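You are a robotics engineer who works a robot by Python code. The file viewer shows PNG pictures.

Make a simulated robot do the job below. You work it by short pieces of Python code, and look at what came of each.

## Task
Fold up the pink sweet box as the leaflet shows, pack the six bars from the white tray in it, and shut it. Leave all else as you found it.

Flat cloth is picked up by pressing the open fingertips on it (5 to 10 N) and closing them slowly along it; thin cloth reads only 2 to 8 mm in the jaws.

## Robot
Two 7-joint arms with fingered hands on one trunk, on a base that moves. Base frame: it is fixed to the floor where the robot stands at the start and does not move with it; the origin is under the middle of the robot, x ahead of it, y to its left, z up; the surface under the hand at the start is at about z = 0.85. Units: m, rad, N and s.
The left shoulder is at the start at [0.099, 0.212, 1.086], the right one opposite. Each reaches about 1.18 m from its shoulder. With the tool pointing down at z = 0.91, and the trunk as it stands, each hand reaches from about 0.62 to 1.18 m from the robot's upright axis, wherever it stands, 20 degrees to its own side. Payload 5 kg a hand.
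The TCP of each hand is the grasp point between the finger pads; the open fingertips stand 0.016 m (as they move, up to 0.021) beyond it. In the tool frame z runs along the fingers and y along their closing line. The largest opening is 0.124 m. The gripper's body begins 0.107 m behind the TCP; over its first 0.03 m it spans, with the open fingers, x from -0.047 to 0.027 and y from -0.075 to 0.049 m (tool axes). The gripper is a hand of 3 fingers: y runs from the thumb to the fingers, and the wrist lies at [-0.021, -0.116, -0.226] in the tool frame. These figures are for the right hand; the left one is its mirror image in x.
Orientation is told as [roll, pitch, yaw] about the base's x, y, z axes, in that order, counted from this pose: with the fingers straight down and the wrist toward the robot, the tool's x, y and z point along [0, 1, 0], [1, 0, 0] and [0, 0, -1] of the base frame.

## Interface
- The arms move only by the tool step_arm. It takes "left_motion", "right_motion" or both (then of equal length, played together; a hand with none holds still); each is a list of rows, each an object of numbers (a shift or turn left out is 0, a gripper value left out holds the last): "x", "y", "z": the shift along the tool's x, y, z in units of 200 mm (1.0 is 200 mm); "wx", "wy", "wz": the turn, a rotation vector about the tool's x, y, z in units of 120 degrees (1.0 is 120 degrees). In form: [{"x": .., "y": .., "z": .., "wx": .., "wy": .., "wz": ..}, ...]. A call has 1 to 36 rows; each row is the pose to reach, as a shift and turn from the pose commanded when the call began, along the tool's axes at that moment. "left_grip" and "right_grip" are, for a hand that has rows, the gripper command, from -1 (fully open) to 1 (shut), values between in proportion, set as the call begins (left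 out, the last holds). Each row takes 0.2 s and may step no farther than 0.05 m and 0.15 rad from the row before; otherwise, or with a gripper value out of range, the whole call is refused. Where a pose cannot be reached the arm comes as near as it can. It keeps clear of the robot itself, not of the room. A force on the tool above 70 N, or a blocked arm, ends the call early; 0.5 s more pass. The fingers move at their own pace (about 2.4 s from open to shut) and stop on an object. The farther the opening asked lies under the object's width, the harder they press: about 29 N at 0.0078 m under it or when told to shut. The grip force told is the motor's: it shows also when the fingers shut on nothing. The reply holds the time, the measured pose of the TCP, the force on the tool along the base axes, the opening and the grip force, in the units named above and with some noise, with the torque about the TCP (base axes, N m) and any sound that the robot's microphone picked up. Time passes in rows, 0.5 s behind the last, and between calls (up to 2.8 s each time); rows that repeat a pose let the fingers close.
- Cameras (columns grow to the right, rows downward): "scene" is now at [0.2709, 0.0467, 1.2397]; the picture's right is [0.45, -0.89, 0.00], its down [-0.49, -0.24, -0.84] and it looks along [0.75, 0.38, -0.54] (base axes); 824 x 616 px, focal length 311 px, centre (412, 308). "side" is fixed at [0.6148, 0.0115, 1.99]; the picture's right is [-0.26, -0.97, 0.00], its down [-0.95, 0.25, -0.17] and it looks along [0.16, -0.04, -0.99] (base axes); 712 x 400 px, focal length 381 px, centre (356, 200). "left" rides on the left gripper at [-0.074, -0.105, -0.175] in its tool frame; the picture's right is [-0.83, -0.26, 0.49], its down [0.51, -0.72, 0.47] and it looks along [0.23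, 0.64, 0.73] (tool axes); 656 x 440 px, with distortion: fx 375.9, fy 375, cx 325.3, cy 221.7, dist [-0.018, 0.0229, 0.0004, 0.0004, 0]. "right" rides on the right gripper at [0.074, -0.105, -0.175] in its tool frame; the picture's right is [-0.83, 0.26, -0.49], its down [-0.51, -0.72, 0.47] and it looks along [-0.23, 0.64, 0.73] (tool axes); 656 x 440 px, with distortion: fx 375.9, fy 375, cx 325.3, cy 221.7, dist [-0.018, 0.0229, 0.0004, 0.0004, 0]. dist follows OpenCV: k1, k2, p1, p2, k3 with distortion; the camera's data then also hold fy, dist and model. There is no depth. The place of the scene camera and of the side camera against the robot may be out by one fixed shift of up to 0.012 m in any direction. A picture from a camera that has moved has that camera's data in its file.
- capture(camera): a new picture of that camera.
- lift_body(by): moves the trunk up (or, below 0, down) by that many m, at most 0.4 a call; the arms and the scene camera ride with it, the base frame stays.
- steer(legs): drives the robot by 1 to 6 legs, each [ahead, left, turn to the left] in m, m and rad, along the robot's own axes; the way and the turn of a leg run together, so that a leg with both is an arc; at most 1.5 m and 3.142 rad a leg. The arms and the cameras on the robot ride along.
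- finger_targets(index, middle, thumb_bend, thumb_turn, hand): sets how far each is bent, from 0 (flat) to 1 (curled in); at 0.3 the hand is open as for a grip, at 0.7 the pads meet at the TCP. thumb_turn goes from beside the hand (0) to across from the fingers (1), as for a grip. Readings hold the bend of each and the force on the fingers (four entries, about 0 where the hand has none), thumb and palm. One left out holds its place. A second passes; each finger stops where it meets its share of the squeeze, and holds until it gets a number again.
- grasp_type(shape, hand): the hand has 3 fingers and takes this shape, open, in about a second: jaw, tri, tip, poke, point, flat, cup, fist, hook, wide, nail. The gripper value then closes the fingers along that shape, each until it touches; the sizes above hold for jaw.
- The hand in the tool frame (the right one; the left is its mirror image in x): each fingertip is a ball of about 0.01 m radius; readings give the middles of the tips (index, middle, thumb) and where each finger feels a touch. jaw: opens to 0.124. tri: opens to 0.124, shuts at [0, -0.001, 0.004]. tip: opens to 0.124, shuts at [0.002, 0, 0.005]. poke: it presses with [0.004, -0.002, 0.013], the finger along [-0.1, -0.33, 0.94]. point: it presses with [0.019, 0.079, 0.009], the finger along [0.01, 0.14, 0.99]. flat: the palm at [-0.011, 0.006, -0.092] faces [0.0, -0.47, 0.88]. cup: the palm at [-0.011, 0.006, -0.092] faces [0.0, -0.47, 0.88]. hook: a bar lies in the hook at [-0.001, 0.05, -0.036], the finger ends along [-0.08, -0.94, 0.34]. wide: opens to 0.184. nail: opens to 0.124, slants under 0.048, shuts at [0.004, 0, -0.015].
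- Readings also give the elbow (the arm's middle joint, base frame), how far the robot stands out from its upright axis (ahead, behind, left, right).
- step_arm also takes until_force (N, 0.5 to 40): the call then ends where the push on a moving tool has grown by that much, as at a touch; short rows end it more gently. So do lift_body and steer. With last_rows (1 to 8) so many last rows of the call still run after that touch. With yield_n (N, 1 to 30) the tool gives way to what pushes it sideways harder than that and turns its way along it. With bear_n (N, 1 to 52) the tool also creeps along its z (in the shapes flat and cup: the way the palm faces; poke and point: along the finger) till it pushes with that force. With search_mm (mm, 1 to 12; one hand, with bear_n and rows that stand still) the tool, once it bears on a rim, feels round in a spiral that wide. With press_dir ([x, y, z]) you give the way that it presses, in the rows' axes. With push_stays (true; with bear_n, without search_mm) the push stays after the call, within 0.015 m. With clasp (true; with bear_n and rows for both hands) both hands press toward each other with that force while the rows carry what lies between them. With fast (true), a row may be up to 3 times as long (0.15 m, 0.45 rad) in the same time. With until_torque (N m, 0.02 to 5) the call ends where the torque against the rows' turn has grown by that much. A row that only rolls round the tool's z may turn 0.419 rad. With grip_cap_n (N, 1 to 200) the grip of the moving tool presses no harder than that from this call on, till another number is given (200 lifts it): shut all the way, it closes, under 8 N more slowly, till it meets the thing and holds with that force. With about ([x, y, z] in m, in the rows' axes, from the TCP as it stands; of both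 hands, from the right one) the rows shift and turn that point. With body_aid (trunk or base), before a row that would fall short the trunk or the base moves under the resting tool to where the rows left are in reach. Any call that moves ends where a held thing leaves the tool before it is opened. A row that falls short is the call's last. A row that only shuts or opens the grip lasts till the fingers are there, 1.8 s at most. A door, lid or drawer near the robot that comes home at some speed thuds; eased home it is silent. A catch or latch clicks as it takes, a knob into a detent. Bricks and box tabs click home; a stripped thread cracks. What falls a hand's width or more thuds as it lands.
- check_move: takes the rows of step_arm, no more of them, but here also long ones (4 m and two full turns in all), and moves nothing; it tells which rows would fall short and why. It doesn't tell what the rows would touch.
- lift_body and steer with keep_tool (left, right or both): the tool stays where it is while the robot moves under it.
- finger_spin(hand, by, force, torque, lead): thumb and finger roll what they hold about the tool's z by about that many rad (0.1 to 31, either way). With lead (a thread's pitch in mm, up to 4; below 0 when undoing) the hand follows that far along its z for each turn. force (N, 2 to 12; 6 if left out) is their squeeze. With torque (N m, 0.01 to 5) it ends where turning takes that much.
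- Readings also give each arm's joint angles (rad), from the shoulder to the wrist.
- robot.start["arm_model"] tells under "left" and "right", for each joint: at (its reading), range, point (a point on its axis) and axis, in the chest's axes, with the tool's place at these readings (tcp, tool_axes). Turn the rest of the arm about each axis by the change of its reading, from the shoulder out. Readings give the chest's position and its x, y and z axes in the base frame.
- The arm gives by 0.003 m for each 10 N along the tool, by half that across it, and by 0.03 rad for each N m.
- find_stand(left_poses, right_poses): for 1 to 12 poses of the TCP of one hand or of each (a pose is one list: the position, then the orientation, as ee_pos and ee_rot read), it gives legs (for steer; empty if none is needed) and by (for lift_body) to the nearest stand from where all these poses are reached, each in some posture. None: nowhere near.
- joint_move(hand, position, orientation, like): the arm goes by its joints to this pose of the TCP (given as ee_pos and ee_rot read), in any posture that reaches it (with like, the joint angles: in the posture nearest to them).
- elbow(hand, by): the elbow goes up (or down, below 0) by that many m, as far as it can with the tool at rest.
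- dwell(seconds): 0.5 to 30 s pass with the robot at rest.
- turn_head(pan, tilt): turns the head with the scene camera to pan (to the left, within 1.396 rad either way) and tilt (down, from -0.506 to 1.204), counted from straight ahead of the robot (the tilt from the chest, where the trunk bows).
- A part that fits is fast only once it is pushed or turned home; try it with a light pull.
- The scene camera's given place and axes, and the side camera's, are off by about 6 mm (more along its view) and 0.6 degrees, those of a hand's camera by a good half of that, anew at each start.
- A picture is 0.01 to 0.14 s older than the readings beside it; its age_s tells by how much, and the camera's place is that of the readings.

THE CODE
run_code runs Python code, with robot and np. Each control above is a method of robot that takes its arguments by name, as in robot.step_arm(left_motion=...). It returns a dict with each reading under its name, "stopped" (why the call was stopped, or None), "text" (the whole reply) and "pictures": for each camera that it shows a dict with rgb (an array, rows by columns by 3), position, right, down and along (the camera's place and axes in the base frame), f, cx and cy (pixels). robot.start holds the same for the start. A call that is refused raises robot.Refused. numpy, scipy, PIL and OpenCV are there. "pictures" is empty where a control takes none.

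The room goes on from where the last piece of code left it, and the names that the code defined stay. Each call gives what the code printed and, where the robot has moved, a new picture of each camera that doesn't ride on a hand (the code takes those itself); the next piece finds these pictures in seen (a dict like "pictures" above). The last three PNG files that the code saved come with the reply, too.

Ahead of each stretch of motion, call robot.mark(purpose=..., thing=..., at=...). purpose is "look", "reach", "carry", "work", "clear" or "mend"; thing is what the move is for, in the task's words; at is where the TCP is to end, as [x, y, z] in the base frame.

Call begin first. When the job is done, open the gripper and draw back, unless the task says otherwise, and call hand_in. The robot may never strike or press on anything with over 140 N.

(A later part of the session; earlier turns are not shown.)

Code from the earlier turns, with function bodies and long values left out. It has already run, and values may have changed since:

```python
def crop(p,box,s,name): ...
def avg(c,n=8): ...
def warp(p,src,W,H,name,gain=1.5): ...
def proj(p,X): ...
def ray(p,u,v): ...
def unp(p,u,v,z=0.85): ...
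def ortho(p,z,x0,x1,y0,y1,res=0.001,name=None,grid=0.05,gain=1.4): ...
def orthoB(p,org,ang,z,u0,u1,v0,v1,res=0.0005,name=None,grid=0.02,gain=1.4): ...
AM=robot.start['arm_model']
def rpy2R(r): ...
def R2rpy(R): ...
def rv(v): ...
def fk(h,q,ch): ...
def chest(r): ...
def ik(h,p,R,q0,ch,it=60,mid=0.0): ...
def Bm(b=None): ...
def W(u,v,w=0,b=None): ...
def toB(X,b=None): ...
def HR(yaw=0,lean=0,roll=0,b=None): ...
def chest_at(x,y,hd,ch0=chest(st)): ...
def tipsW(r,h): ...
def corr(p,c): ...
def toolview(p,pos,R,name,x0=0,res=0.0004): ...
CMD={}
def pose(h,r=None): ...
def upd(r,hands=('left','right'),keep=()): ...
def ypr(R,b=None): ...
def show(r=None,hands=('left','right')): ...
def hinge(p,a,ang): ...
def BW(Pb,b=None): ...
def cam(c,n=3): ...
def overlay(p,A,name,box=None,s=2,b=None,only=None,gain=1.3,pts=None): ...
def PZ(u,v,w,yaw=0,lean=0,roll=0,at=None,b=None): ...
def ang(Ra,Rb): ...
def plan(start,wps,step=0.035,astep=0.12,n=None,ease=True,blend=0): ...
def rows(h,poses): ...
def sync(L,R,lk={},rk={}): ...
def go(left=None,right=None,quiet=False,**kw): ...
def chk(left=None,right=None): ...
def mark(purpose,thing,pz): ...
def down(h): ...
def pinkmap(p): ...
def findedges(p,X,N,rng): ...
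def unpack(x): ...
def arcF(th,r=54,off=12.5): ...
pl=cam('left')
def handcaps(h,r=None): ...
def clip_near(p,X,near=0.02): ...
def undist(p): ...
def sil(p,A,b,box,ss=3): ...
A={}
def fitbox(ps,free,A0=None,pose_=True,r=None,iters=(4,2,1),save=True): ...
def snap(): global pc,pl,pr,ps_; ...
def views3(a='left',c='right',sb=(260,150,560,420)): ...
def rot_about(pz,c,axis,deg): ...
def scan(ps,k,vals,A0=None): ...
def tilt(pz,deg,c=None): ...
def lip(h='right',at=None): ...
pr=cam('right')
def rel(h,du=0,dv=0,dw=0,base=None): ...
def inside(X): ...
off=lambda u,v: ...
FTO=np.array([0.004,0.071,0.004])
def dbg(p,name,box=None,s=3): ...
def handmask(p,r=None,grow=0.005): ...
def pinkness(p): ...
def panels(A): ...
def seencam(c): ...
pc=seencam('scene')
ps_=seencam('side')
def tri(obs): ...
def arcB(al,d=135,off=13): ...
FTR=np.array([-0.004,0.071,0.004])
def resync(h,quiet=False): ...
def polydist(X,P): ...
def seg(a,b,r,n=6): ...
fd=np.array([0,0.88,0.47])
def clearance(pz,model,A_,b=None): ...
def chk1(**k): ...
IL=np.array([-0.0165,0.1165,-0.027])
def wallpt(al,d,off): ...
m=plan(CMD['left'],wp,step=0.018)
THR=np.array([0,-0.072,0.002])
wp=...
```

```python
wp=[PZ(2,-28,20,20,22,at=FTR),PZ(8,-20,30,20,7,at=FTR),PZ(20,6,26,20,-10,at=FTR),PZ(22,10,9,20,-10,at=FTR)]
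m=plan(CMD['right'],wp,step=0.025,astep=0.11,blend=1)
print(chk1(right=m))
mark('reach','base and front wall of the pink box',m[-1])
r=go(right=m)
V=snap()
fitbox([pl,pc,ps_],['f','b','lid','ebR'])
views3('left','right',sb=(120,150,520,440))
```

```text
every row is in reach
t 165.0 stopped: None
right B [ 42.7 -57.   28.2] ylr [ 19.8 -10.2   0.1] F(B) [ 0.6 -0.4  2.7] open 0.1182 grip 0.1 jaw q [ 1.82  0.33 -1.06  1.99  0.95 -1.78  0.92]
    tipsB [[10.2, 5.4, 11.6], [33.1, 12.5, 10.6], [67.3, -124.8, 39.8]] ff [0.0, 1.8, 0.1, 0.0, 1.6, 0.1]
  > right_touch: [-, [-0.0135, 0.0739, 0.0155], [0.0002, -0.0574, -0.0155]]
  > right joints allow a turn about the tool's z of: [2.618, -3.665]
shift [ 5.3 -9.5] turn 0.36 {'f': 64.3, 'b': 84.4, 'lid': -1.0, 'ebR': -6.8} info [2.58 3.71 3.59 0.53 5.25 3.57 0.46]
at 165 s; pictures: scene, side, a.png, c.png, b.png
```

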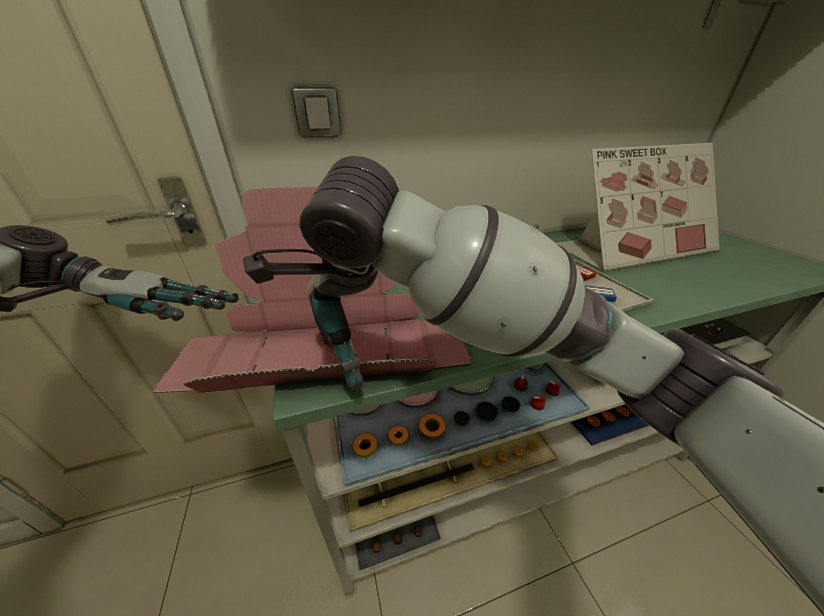

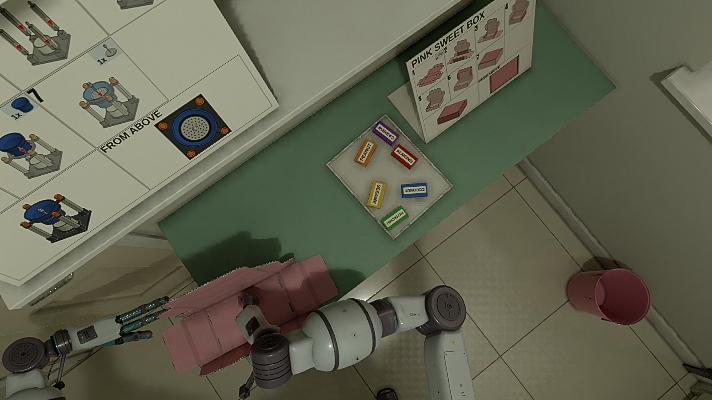

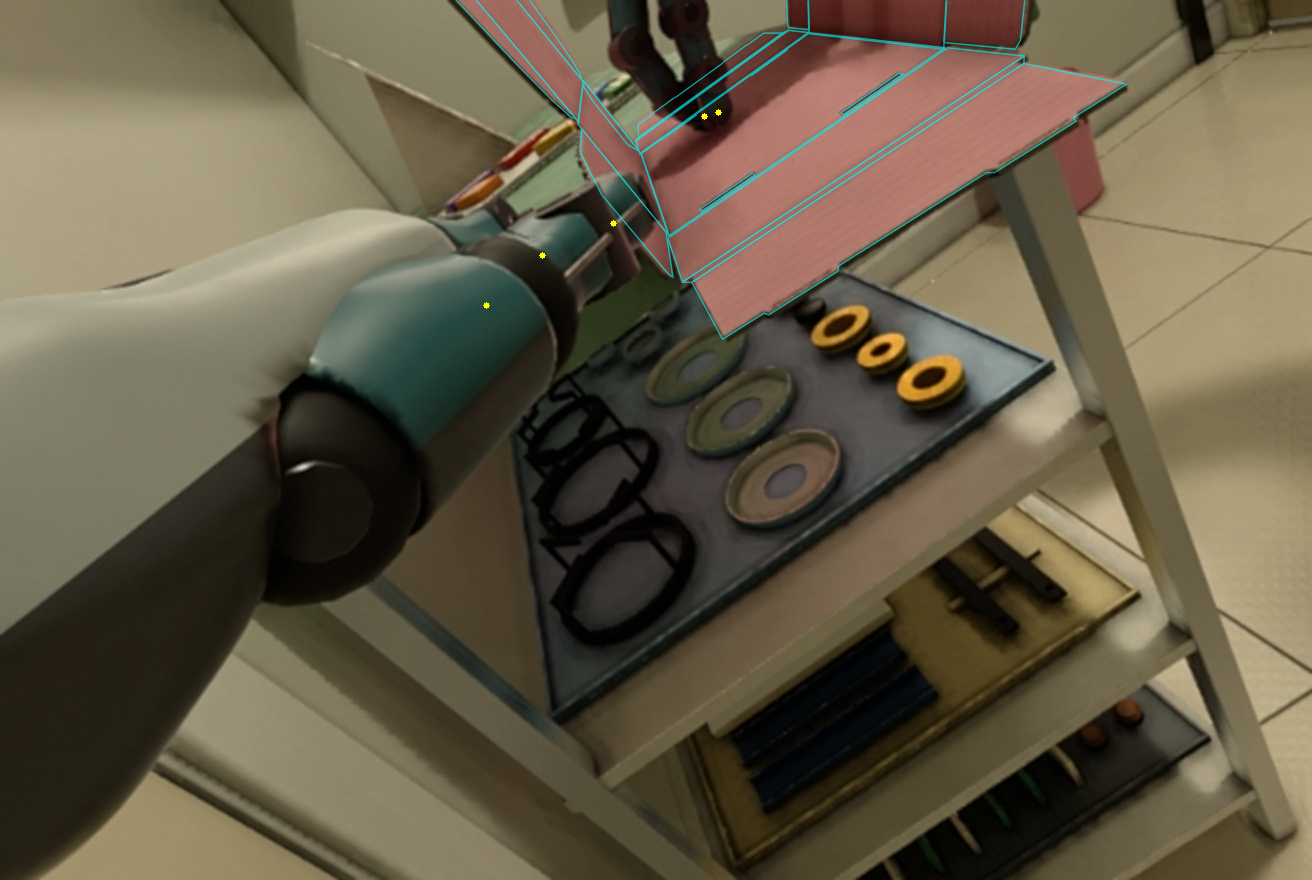

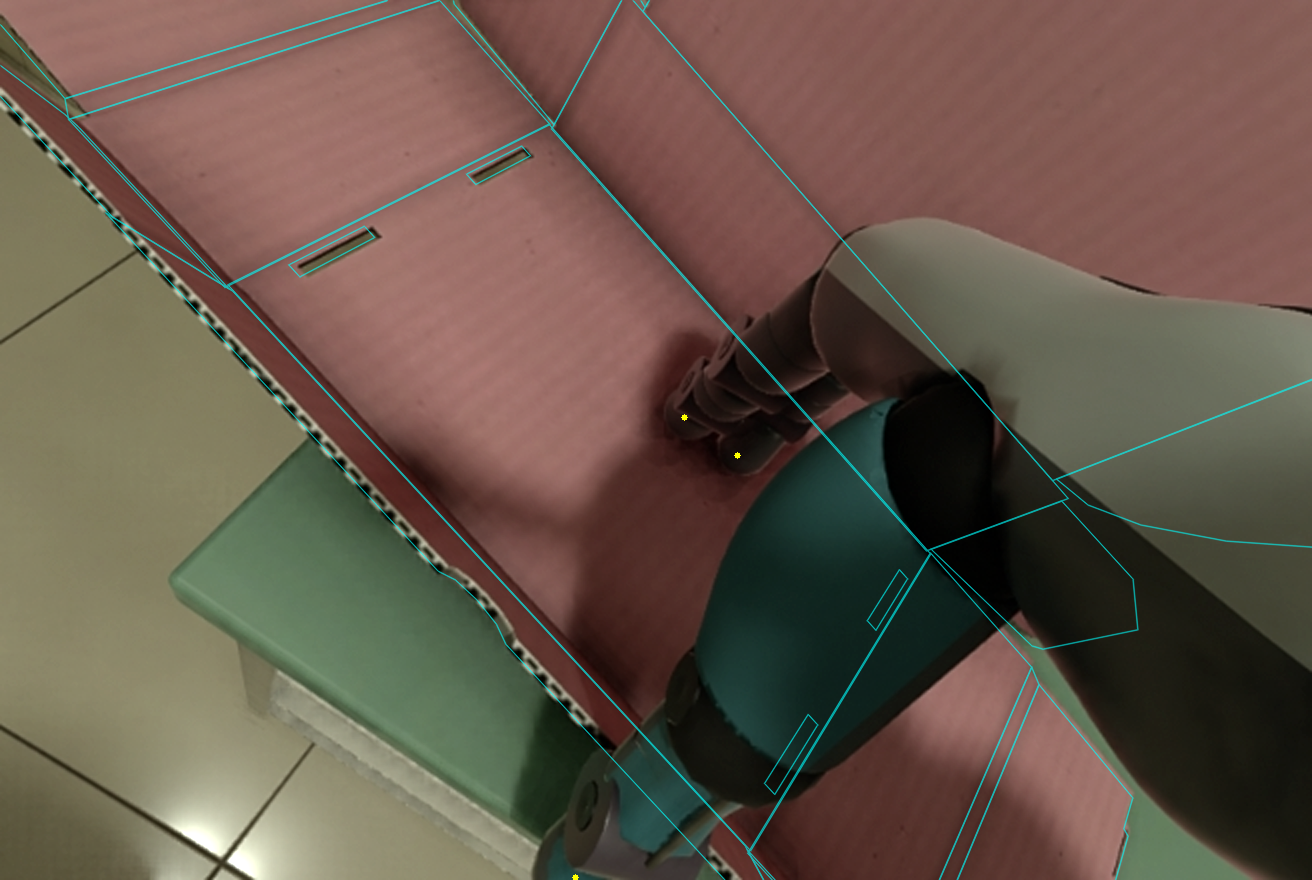

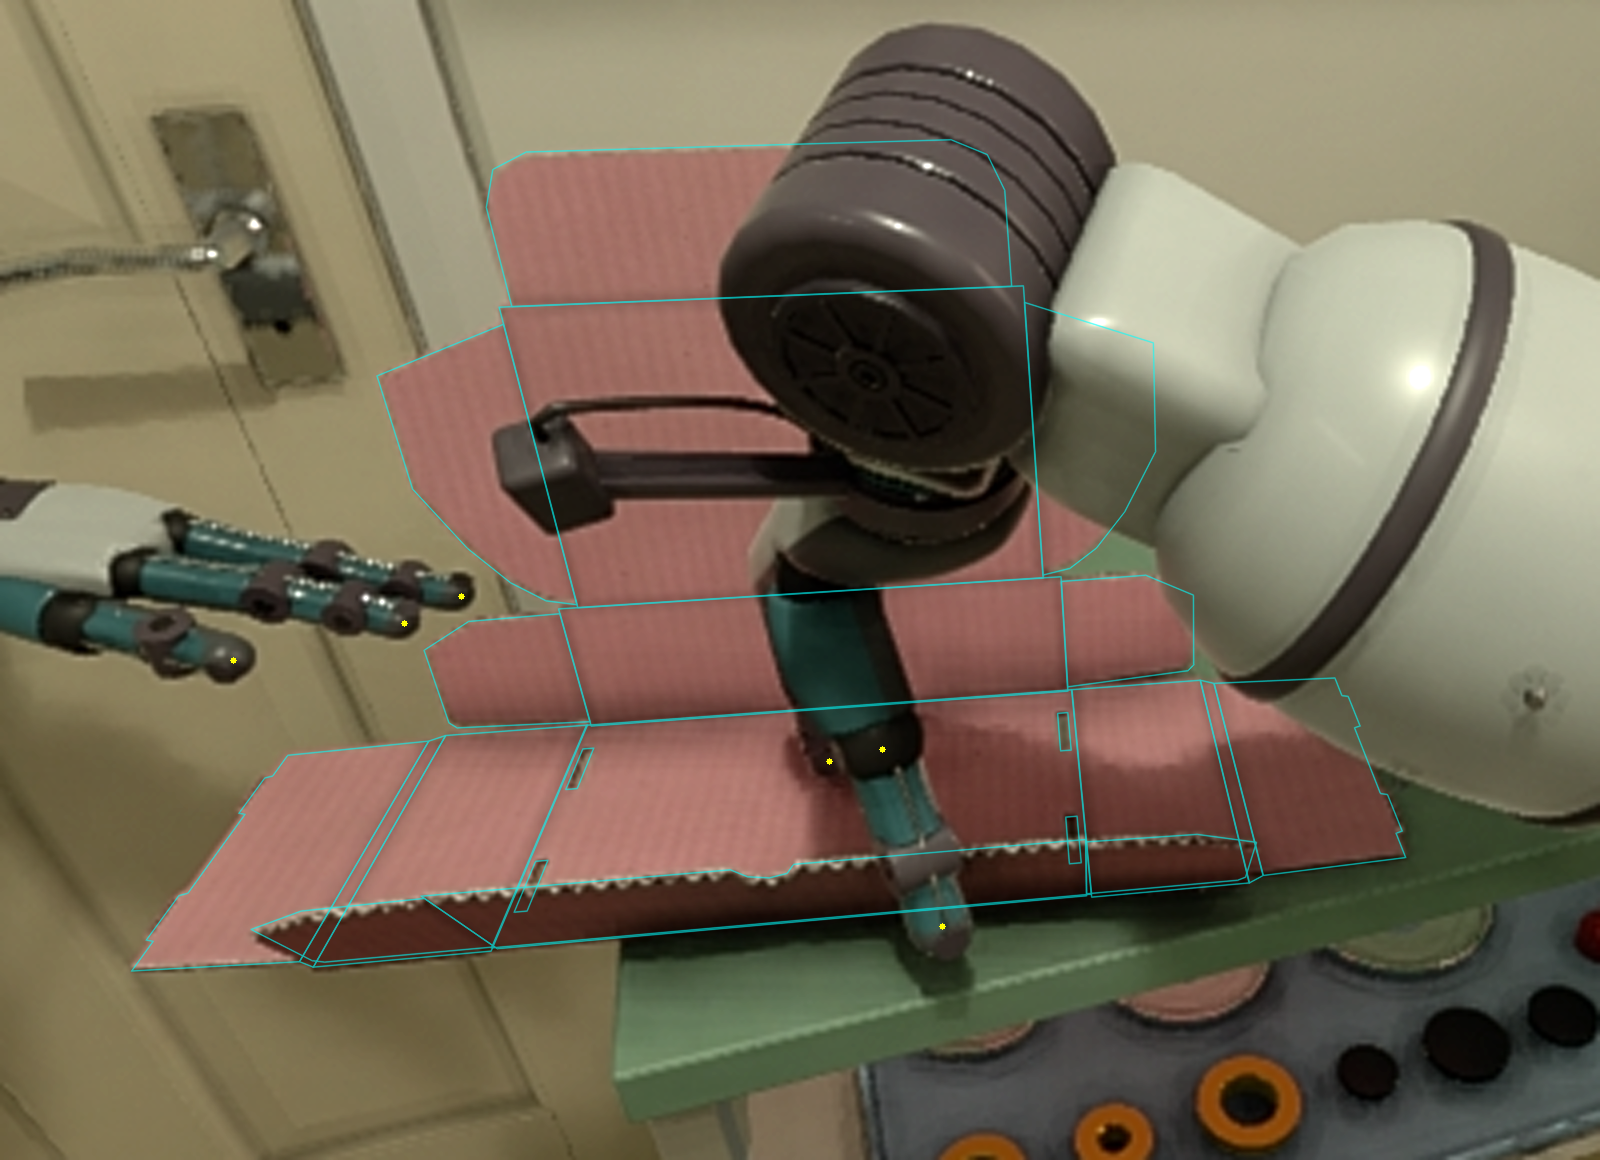

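```python
p0,R0_=CMD['right']; ft=p0+R0_@np.array(FTR); fb=toB(ft); print(fb,ypr(R0_))
FT2=np.array([-0.004,0.0595,0.006])
tgt=PZ(fb[0],fb[1],fb[2],ypr(R0_)[0],-14,at=FT2)
m=plan(CMD['right'],[tgt],n=3,ease=False); m+= [m[-1]]*4
mark('work','front wall and base of the pink box',m[-1])
r=go(right=m,right_grip=1-2*98/124,bear_n=23,press_dir=down('right'),push_stays=True)
V=snap(); A['f']=85
fitbox([pl,pc,ps_,pr],['f','b','lid'])
print(r['right_fingertips'])
overlay(pr,A,'a.png',s=2); overlay(pc,A,'b.png',box=(120,250,520,440),s=3)
```

```text
[16.815 19.411  9.   ] [ 19.642 -10.     -0.   ]
t 167.0 stopped: None
right B [ 31.3 -33.5  26.1] ylr [ 19.5 -12.    0.6] F(B) [-1.4  3.6 17.8] open 0.0985 grip 12.8 jaw q [ 1.83  0.31 -1.06  1.92  0.97 -1.78  0.89]
    tipsB [[5.9, 13.9, 9.9], [29.2, 18.9, 10.1], [49.2, -84.0, 31.3]] ff [16.9, 0.0, 0.1, 0.0, 1.7, 0.0]
  > right_touch: [[0.0135, 0.0601, 0.0151], -, [-0.0017, -0.0427, -0.026]]
  > right joints allow a turn about the tool's z of: [2.618, -3.491]
shift [0.2 0.4] turn -0.01 {'f': 92.9, 'b': 84.1, 'lid': -0.4} info [2.67 6.07 4.76 0.32 5.55 3.74]
[[0.008, 0.0554, 0.0049], [-0.0156, 0.0523, 0.005], [-0.0001, -0.0535, 0.0061]]
at 168 s; pictures: scene, side, a.png, b.png
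```

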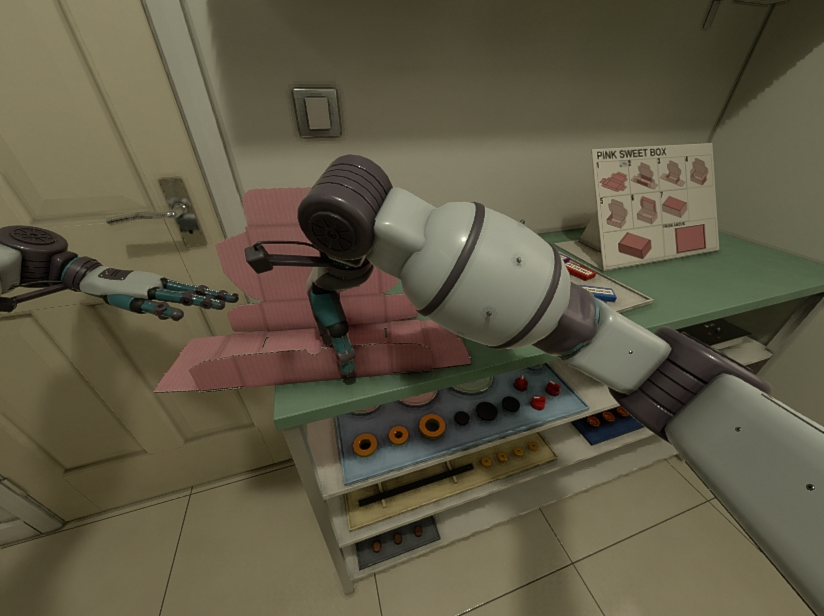

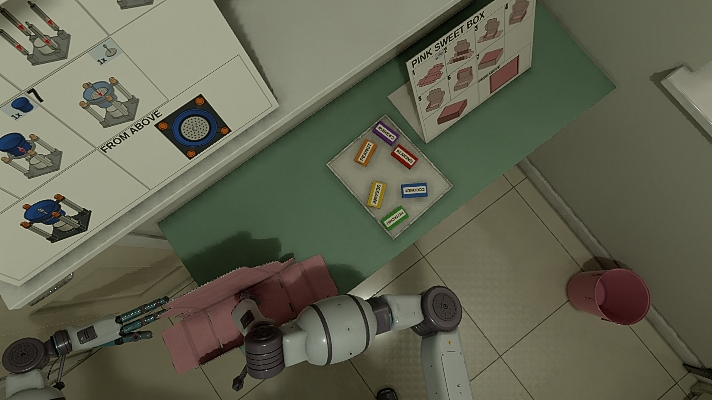

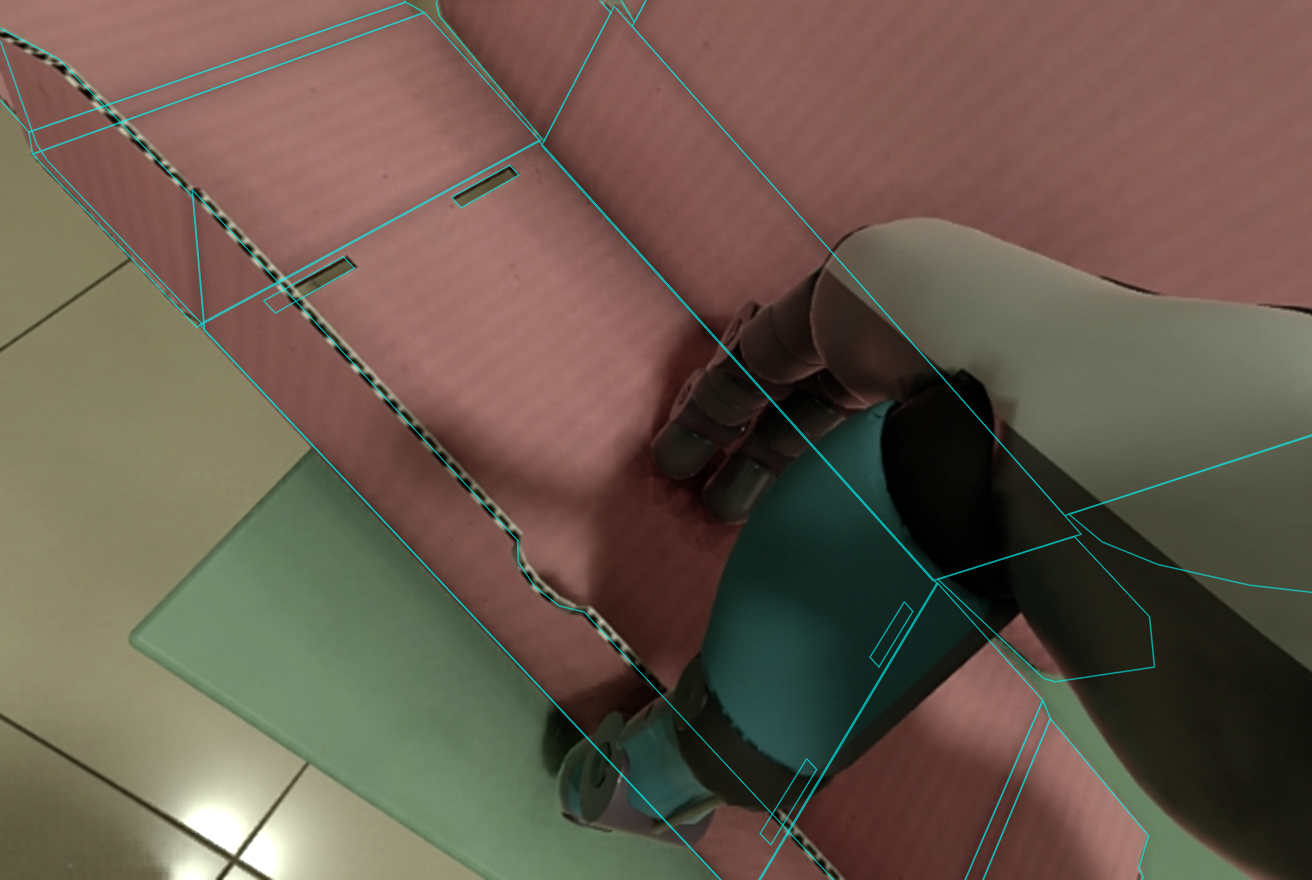

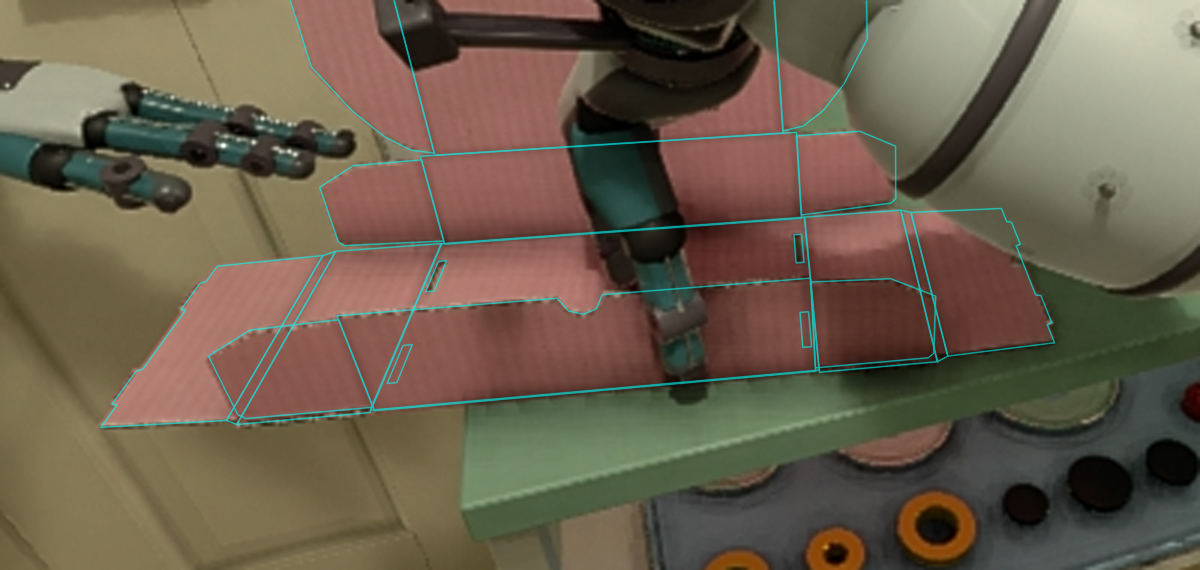

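```python
r=robot.capture(camera='right'); print([k for k in r.keys()][:60]); print(r['text'][:300])
```

```text
['stopped', 'text', 'taken', 'pictures']
taken
at 168 s; pictures: none, as the robot has not moved
```

```python
resync('right')
p0,R0_=CMD['right']; FT2=np.array([-0.004,0.055,0.005]); fb=toB(p0+R0_@FT2); y=ypr(R0_); print(fb,y)
tgt=PZ(fb[0],fb[1],fb[2],y[0],y[1],y[2]+2.5,at=FT2)
m=plan(CMD['right'],[tgt],n=2,ease=False); m+= [m[-1]]*3
mark('work','front wall and base of the pink box',m[-1])
r=go(right=m,right_grip=1-2*103/124,bear_n=24,press_dir=down('right'),push_stays=True)
V=snap()
fitbox([pl,pc,ps_,pr],['f','b','lid'])
print(r['right_fingertips'])
overlay(pc,A,'b.png',box=(120,250,520,440),s=3)
```

```text
right cmd [ 32.2 -35.9  14.6] [ 19.2 -14.9   0.4] meas [ 31.2 -33.9  26.1] [ 19.5 -12.    0.6] res 0.0025
[18.859 14.372 -4.438] [ 19.236 -14.929   0.447]
t 169.1 stopped: None
right B [ 33.7 -37.   26. ] ylr [ 19.1 -11.8   2.1] F(B) [ 0.3 -8.7 25.1] open 0.1003 grip 0.1 jaw q [ 1.82  0.32 -1.05  1.93  0.98 -1.77  0.91]
    tipsB [[4.6, 19.6, 9.4], [31.3, 19.1, 9.6], [54.1, -95.6, 36.3]] ff [1.8, 22.6, 0.0, 0.1, 0.7, 0.0]
  > right_touch: [[0.0142, 0.072, 0.0135], [-0.021, 0.0562, 0.0146], [-0.0014, -0.0522, -0.0228]]
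  > right joints allow a turn about the tool's z of: [2.618, -3.665]
shift [-0.2  0.7] turn 0.12 {'f': 80.9, 'b': 84.3, 'lid': -0.7} info [2.59 5.7  4.75 0.71 5.29 3.84]
[[0.0088, 0.0651, 0.0037], [-0.0163, 0.056, 0.0045], [-0.0002, -0.0629, 0.0026]]
at 169 s; pictures: scene, side, b.png
```

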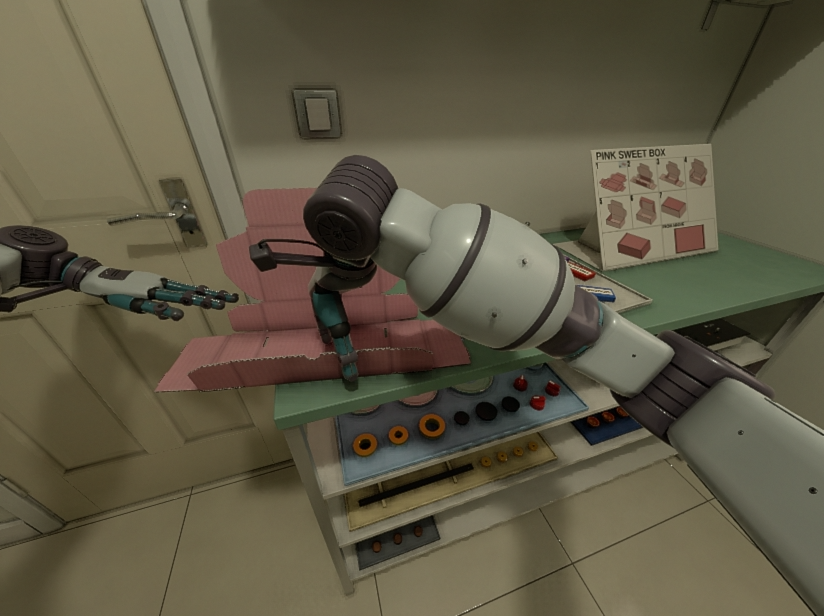

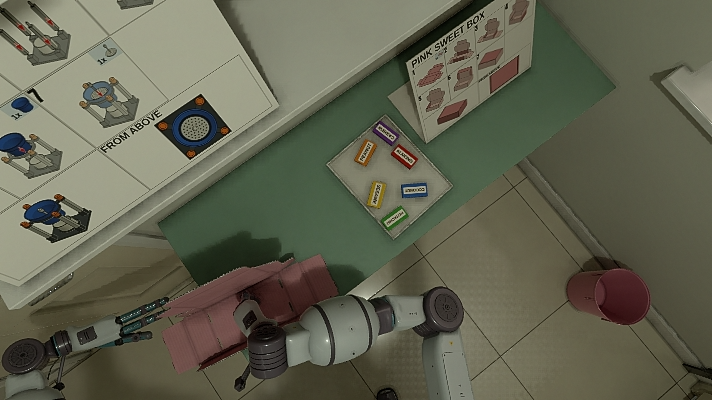

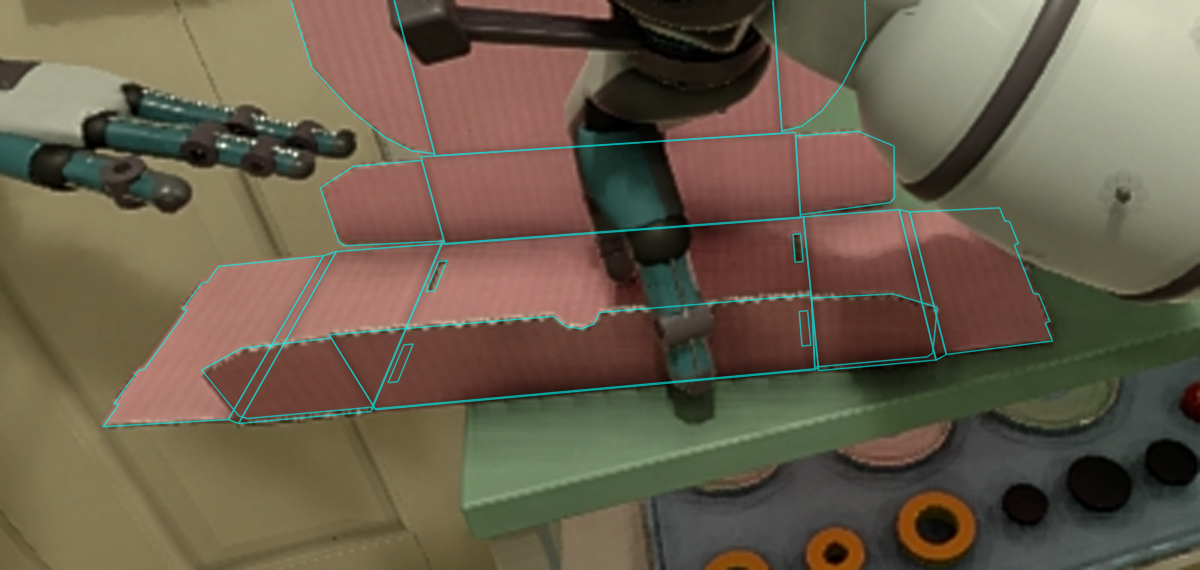

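```python
tl0=np.array([[-0.016,0.118,-0.030],[0.016,0.128,-0.019],[-0.055,0.067,-0.055]]); ML=tl0[1]; IL=tl0[0]
FLAT={'idx':seg(tl0[0],tl0[0]-0.1*fd,10.5,9),'mid':seg(tl0[1],tl0[1]-0.1*fd,10.5,9),'th':seg(tl0[2],[-0.035,-0.01,-0.1],13)}
def earpt(side,which,phi,r=53,s=33,off=11.7,wall=None):
    m=-1 if side=='L' else 1; k=1 if which=='b' else -1; th=np.radians(wall or A[which]); f=np.radians(phi)
    up=np.array([0,k*np.cos(th),np.sin(th)]); inn=np.array([0,-k*np.sin(th),np.cos(th)]); out=np.array([m,0,0.])
    H=np.array([m*113.2,k*69.1,0])+s*up
    return H+r*(np.cos(f)*out+np.sin(f)*inn)+off*(np.sin(f)*out-np.cos(f)*inn)
eb=[PZ(*earpt('L','b',-14,r=55,s=32),-77,22,at=ML)]
for phi in (0,20,40,60,80,100,115,130):
    P=PZ(*earpt('L','b',phi,r=53,s=30),-77,22,at=ML); eb.append(P); print(phi,earpt('L','b',phi).round(),clearance(P,FLAT,{**A,'ebL':phi}))
print(clearance(eb[0],FLAT,A))
ef=[PZ(*earpt('L','f',-14,r=53),-95,22,at=ML)]
for phi in (0,20,40,60,80,100,112,124):
    P=PZ(*earpt('L','f',phi,r=53,s=30),-100,22,at=ML); ef.append(P); print(phi,earpt('L','f',phi).round(),clearance(P,FLAT,{**A,'ebL':72,'efL':phi}))
print(chk1(left=plan(CMD['left'],eb+[PZ(-150,15,36,-82,22,at=ML),PZ(-196,-25,36,-90,22,at=ML),PZ(-196,-85,34,-95,22,at=ML)]+ef,step=0.03)))
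```

```text
0 [-166.   84.   32.] {'idx': (10.9, 'ebL'), 'mid': (-3.1, 'ebL'), 'th': (23.9, 'iL')}
20 [-167.   65.   34.] {'idx': (7.8, 'ebL'), 'mid': (-0.3, 'ebL'), 'th': (25.8, 'iL')}
40 [-161.   47.   35.] {'idx': (7.0, 'ebL'), 'mid': (-0.3, 'ebL'), 'th': (27.6, 'iL')}
60 [-150.   33.   37.] {'idx': (9.7, 'ebL'), 'mid': (-0.3, 'ebL'), 'th': (19.2, 'efL')}
80 [-134.   22.   38.] {'idx': (14.5, 'ebL'), 'mid': (-0.3, 'ebL'), 'th': (1.4, 'efL')}
100 [-116.   18.   38.] {'idx': (20.0, 'ebL'), 'mid': (-0.4, 'ebL'), 'th': (-5.1, 'efL')}
115 [-101.   20.   38.] {'idx': (24.2, 'ebL'), 'mid': (-0.4, 'ebL'), 'th': (-3.9, 'efL')}
130 [-88.  24.  38.] {'idx': (27.6, 'base'), 'mid': (-0.4, 'ebL'), 'th': (0.8, 'efL')}
{'idx': (0.9, 'ebL'), 'mid': (6.5, 'ebL'), 'th': (24.6, 'iL')}
0 [-166.  -86.   31.] {'idx': (28.3, 'efL'), 'mid': (-2.5, 'efL'), 'th': (70.1, 'iL')}
20 [-167.  -67.   34.] {'idx': (32.3, 'efL'), 'mid': (-0.2, 'efL'), 'th': (56.8, 'iL')}
40 [-161.  -50.   37.] {'idx': (28.1, 'pL'), 'mid': (-0.3, 'efL'), 'th': (45.2, 'iL')}
60 [-150.  -35.   39.] {'idx': (29.6, 'sL'), 'mid': (-0.3, 'efL'), 'th': (38.3, 'iL')}
80 [-134.  -25.   40.] {'idx': (23.0, 'efL'), 'mid': (-0.3, 'efL'), 'th': (35.7, 'iL')}
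100 [-116.  -21.   41.] {'idx': (13.3, 'efL'), 'mid': (-0.4, 'efL'), 'th': (34.9, 'iL')}
112 [-104.  -21.   41.] {'idx': (6.6, 'efL'), 'mid': (-0.4, 'efL'), 'th': (34.4, 'pL')}
124 [-93. -24.  41.] {'idx': (-0.4, 'efL'), 'mid': (-0.4, 'efL'), 'th': (34.2, 'sL')}
every row is in reach
at 169 s; pictures: scene, side
```

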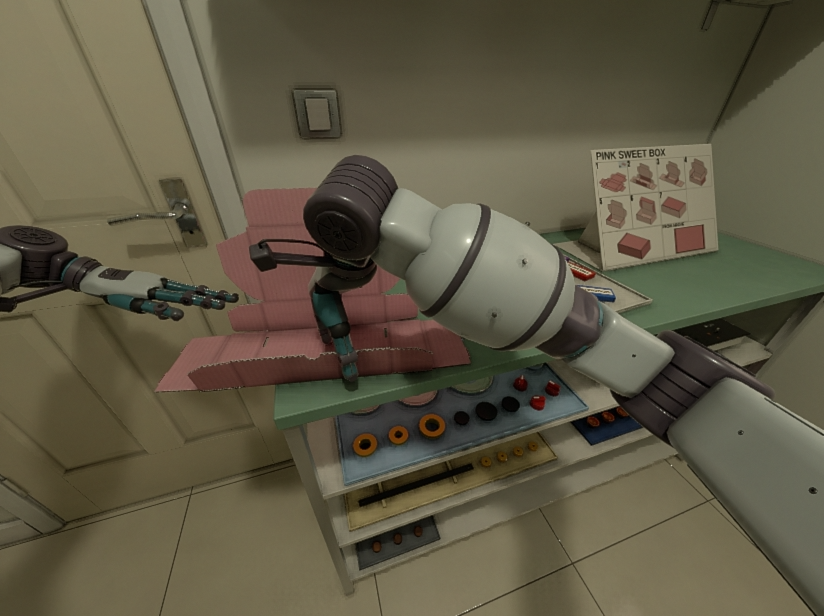

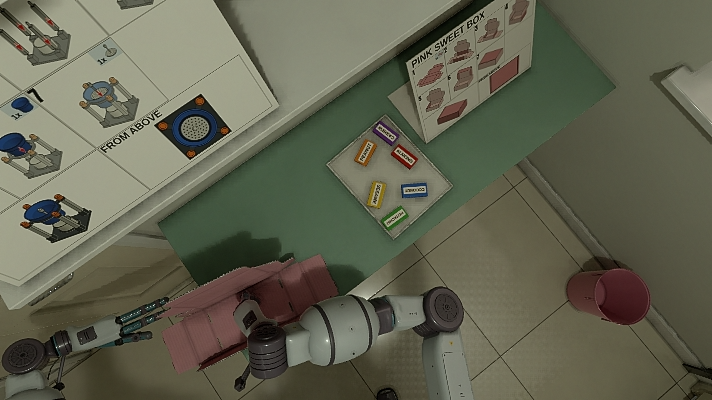

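```python
eb=[PZ(-180,102,34,-76,22,at=ML),PZ(*earpt('L','b',-6,r=54,s=31),-75,22,at=ML)]
for phi,yaw in ((15,-76),(35,-78),(55,-83),(75,-90),(95,-94),(113,-95),(131,-95)):
    P=PZ(*earpt('L','b',phi,r=52,s=29),yaw,22,at=ML); eb.append(P); print(phi,clearance(P,FLAT,{**A,'ebL':phi}))
m=plan(CMD['left'],eb,step=0.016,astep=0.09)
print(chk1(left=m))
mark('work','left back ear of the pink box',m[-1])
r=go(left=m)
V=snap(); A['ebL']=128; show(hands=['right'])
fitbox([pl,pc,ps_,pr],['f','b','lid'])
overlay(pr,A,'a.png',box=(0,0,450,300),s=2); overlay(pc,A,'b.png',box=(120,250,420,440),s=4)
```

```text
15 {'idx': (8.6, 'ebL'), 'mid': (-0.3, 'ebL'), 'th': (24.3, 'iL')}
35 {'idx': (6.2, 'ebL'), 'mid': (-0.3, 'ebL'), 'th': (26.1, 'iL')}
55 {'idx': (8.8, 'ebL'), 'mid': (-0.3, 'ebL'), 'th': (27.7, 'iL')}
75 {'idx': (15.8, 'ebL'), 'mid': (-0.3, 'ebL'), 'th': (28.1, 'efL')}
95 {'idx': (22.8, 'ebL'), 'mid': (-0.4, 'ebL'), 'th': (19.6, 'efL')}
113 {'idx': (27.3, 'base'), 'mid': (-0.4, 'ebL'), 'th': (16.5, 'efL')}
131 {'idx': (26.5, 'base'), 'mid': (-0.4, 'ebL'), 'th': (21.7, 'efL')}
every row is in reach
t 172.7 stopped: None
left B [-199.4   18.7  -32.1] ylr [-94.8  22.5   0.2] F(B) [-1.1 -0.4  0. ] open 0.0 grip 0.1 flat q [-0.9   1.9   1.29  1.58  2.67 -1.13 -1.59]
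    tipsB [[-101.9, -6.0, 41.7], [-86.4, 24.3, 42.5], [-161.7, -35.5, 47.6]] ff [0.1, 0.5, 0.1, 0.0, 0.1, 0.0]
  > left_touch: [-, [0.0215, 0.1432, -0.0232], -]
  > right_touch: [[0.0132, 0.0623, 0.0155], [-0.0207, 0.0586, 0.0145], [-0.0026, -0.0477, -0.0243]]
  > left joints allow a turn about the tool's z of: [1.92, -1.047]
t 172.7 stopped: None
right B [ 32.4 -33.6  25.1] ylr [ 19.  -11.6   2.1] F(B) [-1.6  4.9 22.2] open 0.093 grip 0.3 jaw q [ 1.81  0.32 -1.05  1.93  0.97 -1.76  0.9 ]
    tipsB [[7.2, 14.6, 8.8], [28.8, 25.3, 9.6], [49.6, -85.3, 32.0]] ff [3.4, 18.8, 0.0, 0.1, 0.7, 0.0]
  > left_touch: [-, [0.0215, 0.1432, -0.0232], -]
  > right_touch: [[0.0132, 0.0623, 0.0155], [-0.0207, 0.0586, 0.0145], [-0.0026, -0.0477, -0.0243]]
  > left joints allow a turn about the tool's z of: [1.92, -1.047]
shift [-0.7  6.4] turn 0.87 {'f': 81.3, 'b': 83.5, 'lid': 0.1} info [3.8  6.12 5.3  1.46 6.   4.38]
at 173 s; pictures: scene, side, a.png, b.png
```

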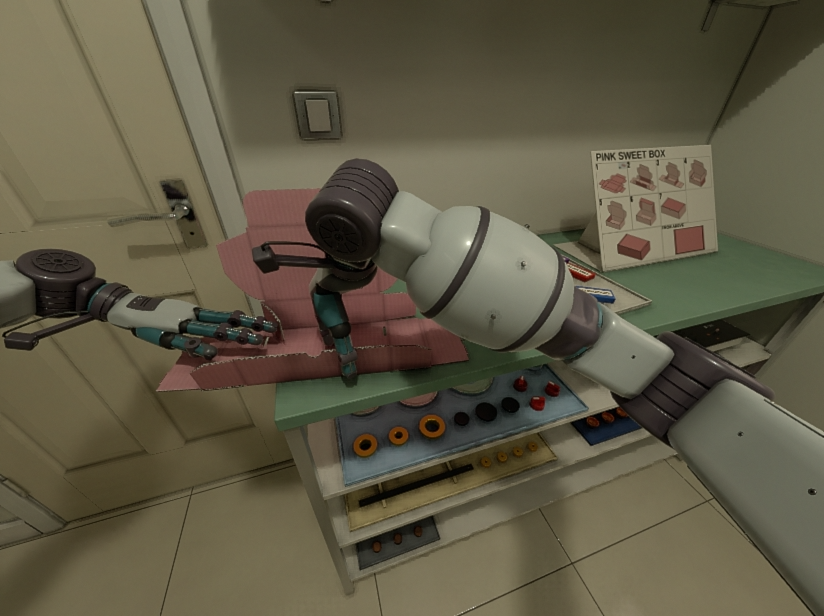

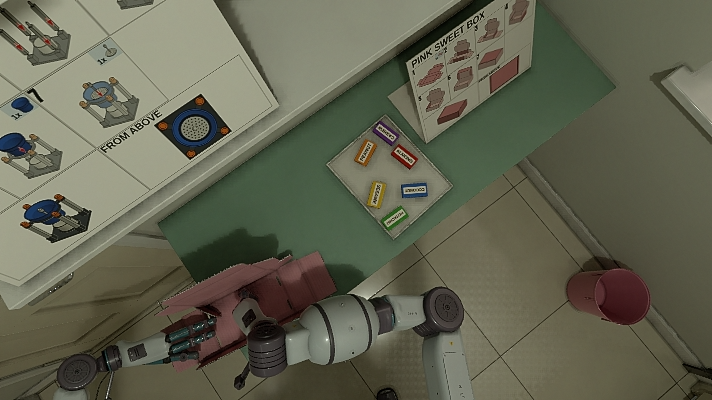

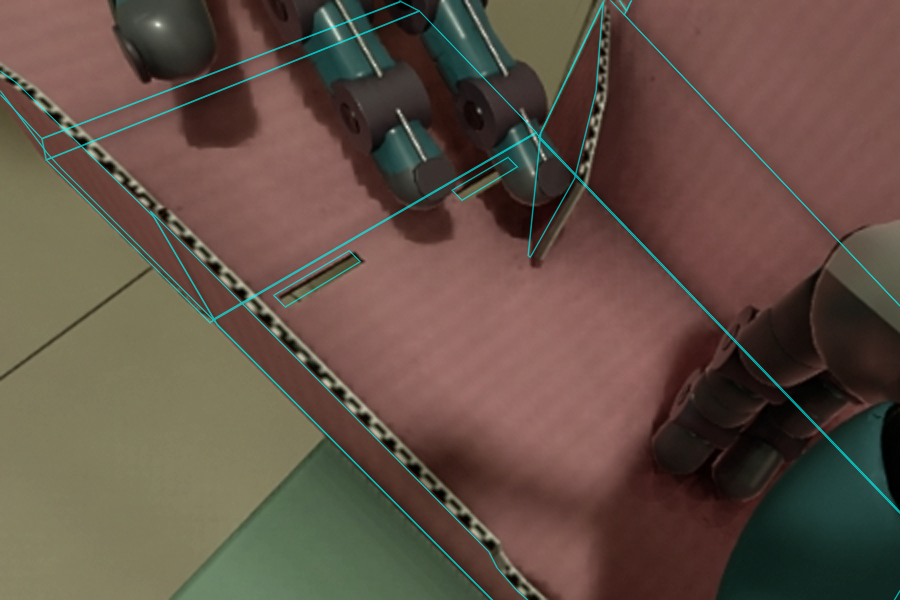

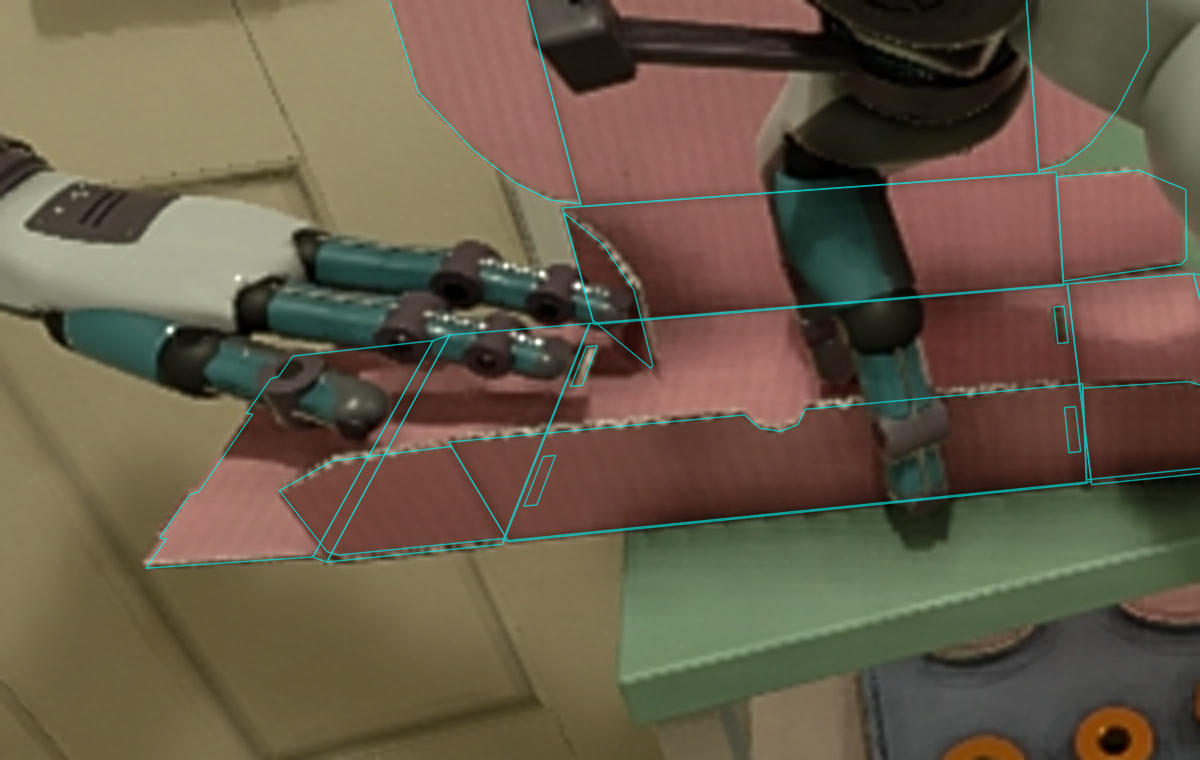

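```python
ef=[PZ(-135,10,36,-95,22,at=ML),PZ(-190,-12,36,-95,22,at=ML),PZ(-202,-55,35,-95,22,at=ML),PZ(-197,-92,33,-95,22,at=ML),PZ(*earpt('L','f',-9,r=52,s=30),-95,22,at=ML)]
for phi in (10,30,50,70,90,108,125):
    ef.append(PZ(*earpt('L','f',phi,r=52,s=29),-100,22,at=ML))
m=plan(CMD['left'],ef,step=0.019,astep=0.09)
print(len(m),chk1(left=m))
mark('work','left front ear of the pink box',m[-1])
r=go(left=m)
V=snap(); A['efL']=124; A['ebL']=72; show(hands=['right'])
fitbox([pl,pc,ps_,pr],['f','b','lid','ebL'])
overlay(pr,A,'a.png',box=(0,0,450,300),s=2); overlay(pc,A,'b.png',box=(120,250,420,440),s=4)
```

```text
21 every row is in reach
t 177.5 stopped: None
left B [-204.2  -22.2  -27.9] ylr [-100.    22.4    0.1] F(B) [-2.2  0.1  0.9] open 0.1191 grip 0.1 flat q [-0.81  1.86  1.19  1.65  2.68 -1.17 -1.64]
    tipsB [[-110.0, -55.1, 45.5], [-90.9, -25.6, 44.3], [-171.5, -79.5, 51.8]] ff [1.4, 0.0, 0.0, 0.0, 0.0, 0.1]
  > left_touch: [[-0.0223, 0.1287, -0.0282], -, -]
  > right_touch: [-, [-0.0207, 0.061, 0.0153], [-0.0013, -0.0506, -0.0223]]
  > left joints allow a turn about the tool's z of: [1.92, -4.014]
t 177.5 stopped: None
right B [ 31.4 -41.5  26.9] ylr [ 18.1 -11.2   1.9] F(B) [-0.8  1.4 26.3] open 0.1021 grip 0.1 jaw q [ 1.81  0.32 -1.05  1.94  0.96 -1.76  0.9 ]
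    tipsB [[4.8, 12.3, 10.5], [28.5, 18.8, 10.5], [51.3, -101.8, 34.7]] ff [0.0, 26.1, 0.1, 0.1, 0.4, 0.0]
  > left_touch: [[-0.0223, 0.1287, -0.0282], -, -]
  > right_touch: [-, [-0.0207, 0.061, 0.0153], [-0.0013, -0.0506, -0.0223]]
  > left joints allow a turn about the tool's z of: [1.92, -4.014]
shift [-0.3  1.9] turn 0.06 {'f': 79.6, 'b': 80.7, 'lid': -0.3, 'ebL': 66.8} info [3.46 5.34 4.39 0.46 6.02 4.39 0.92]
at 178 s; pictures: scene, side, a.png, b.png
```

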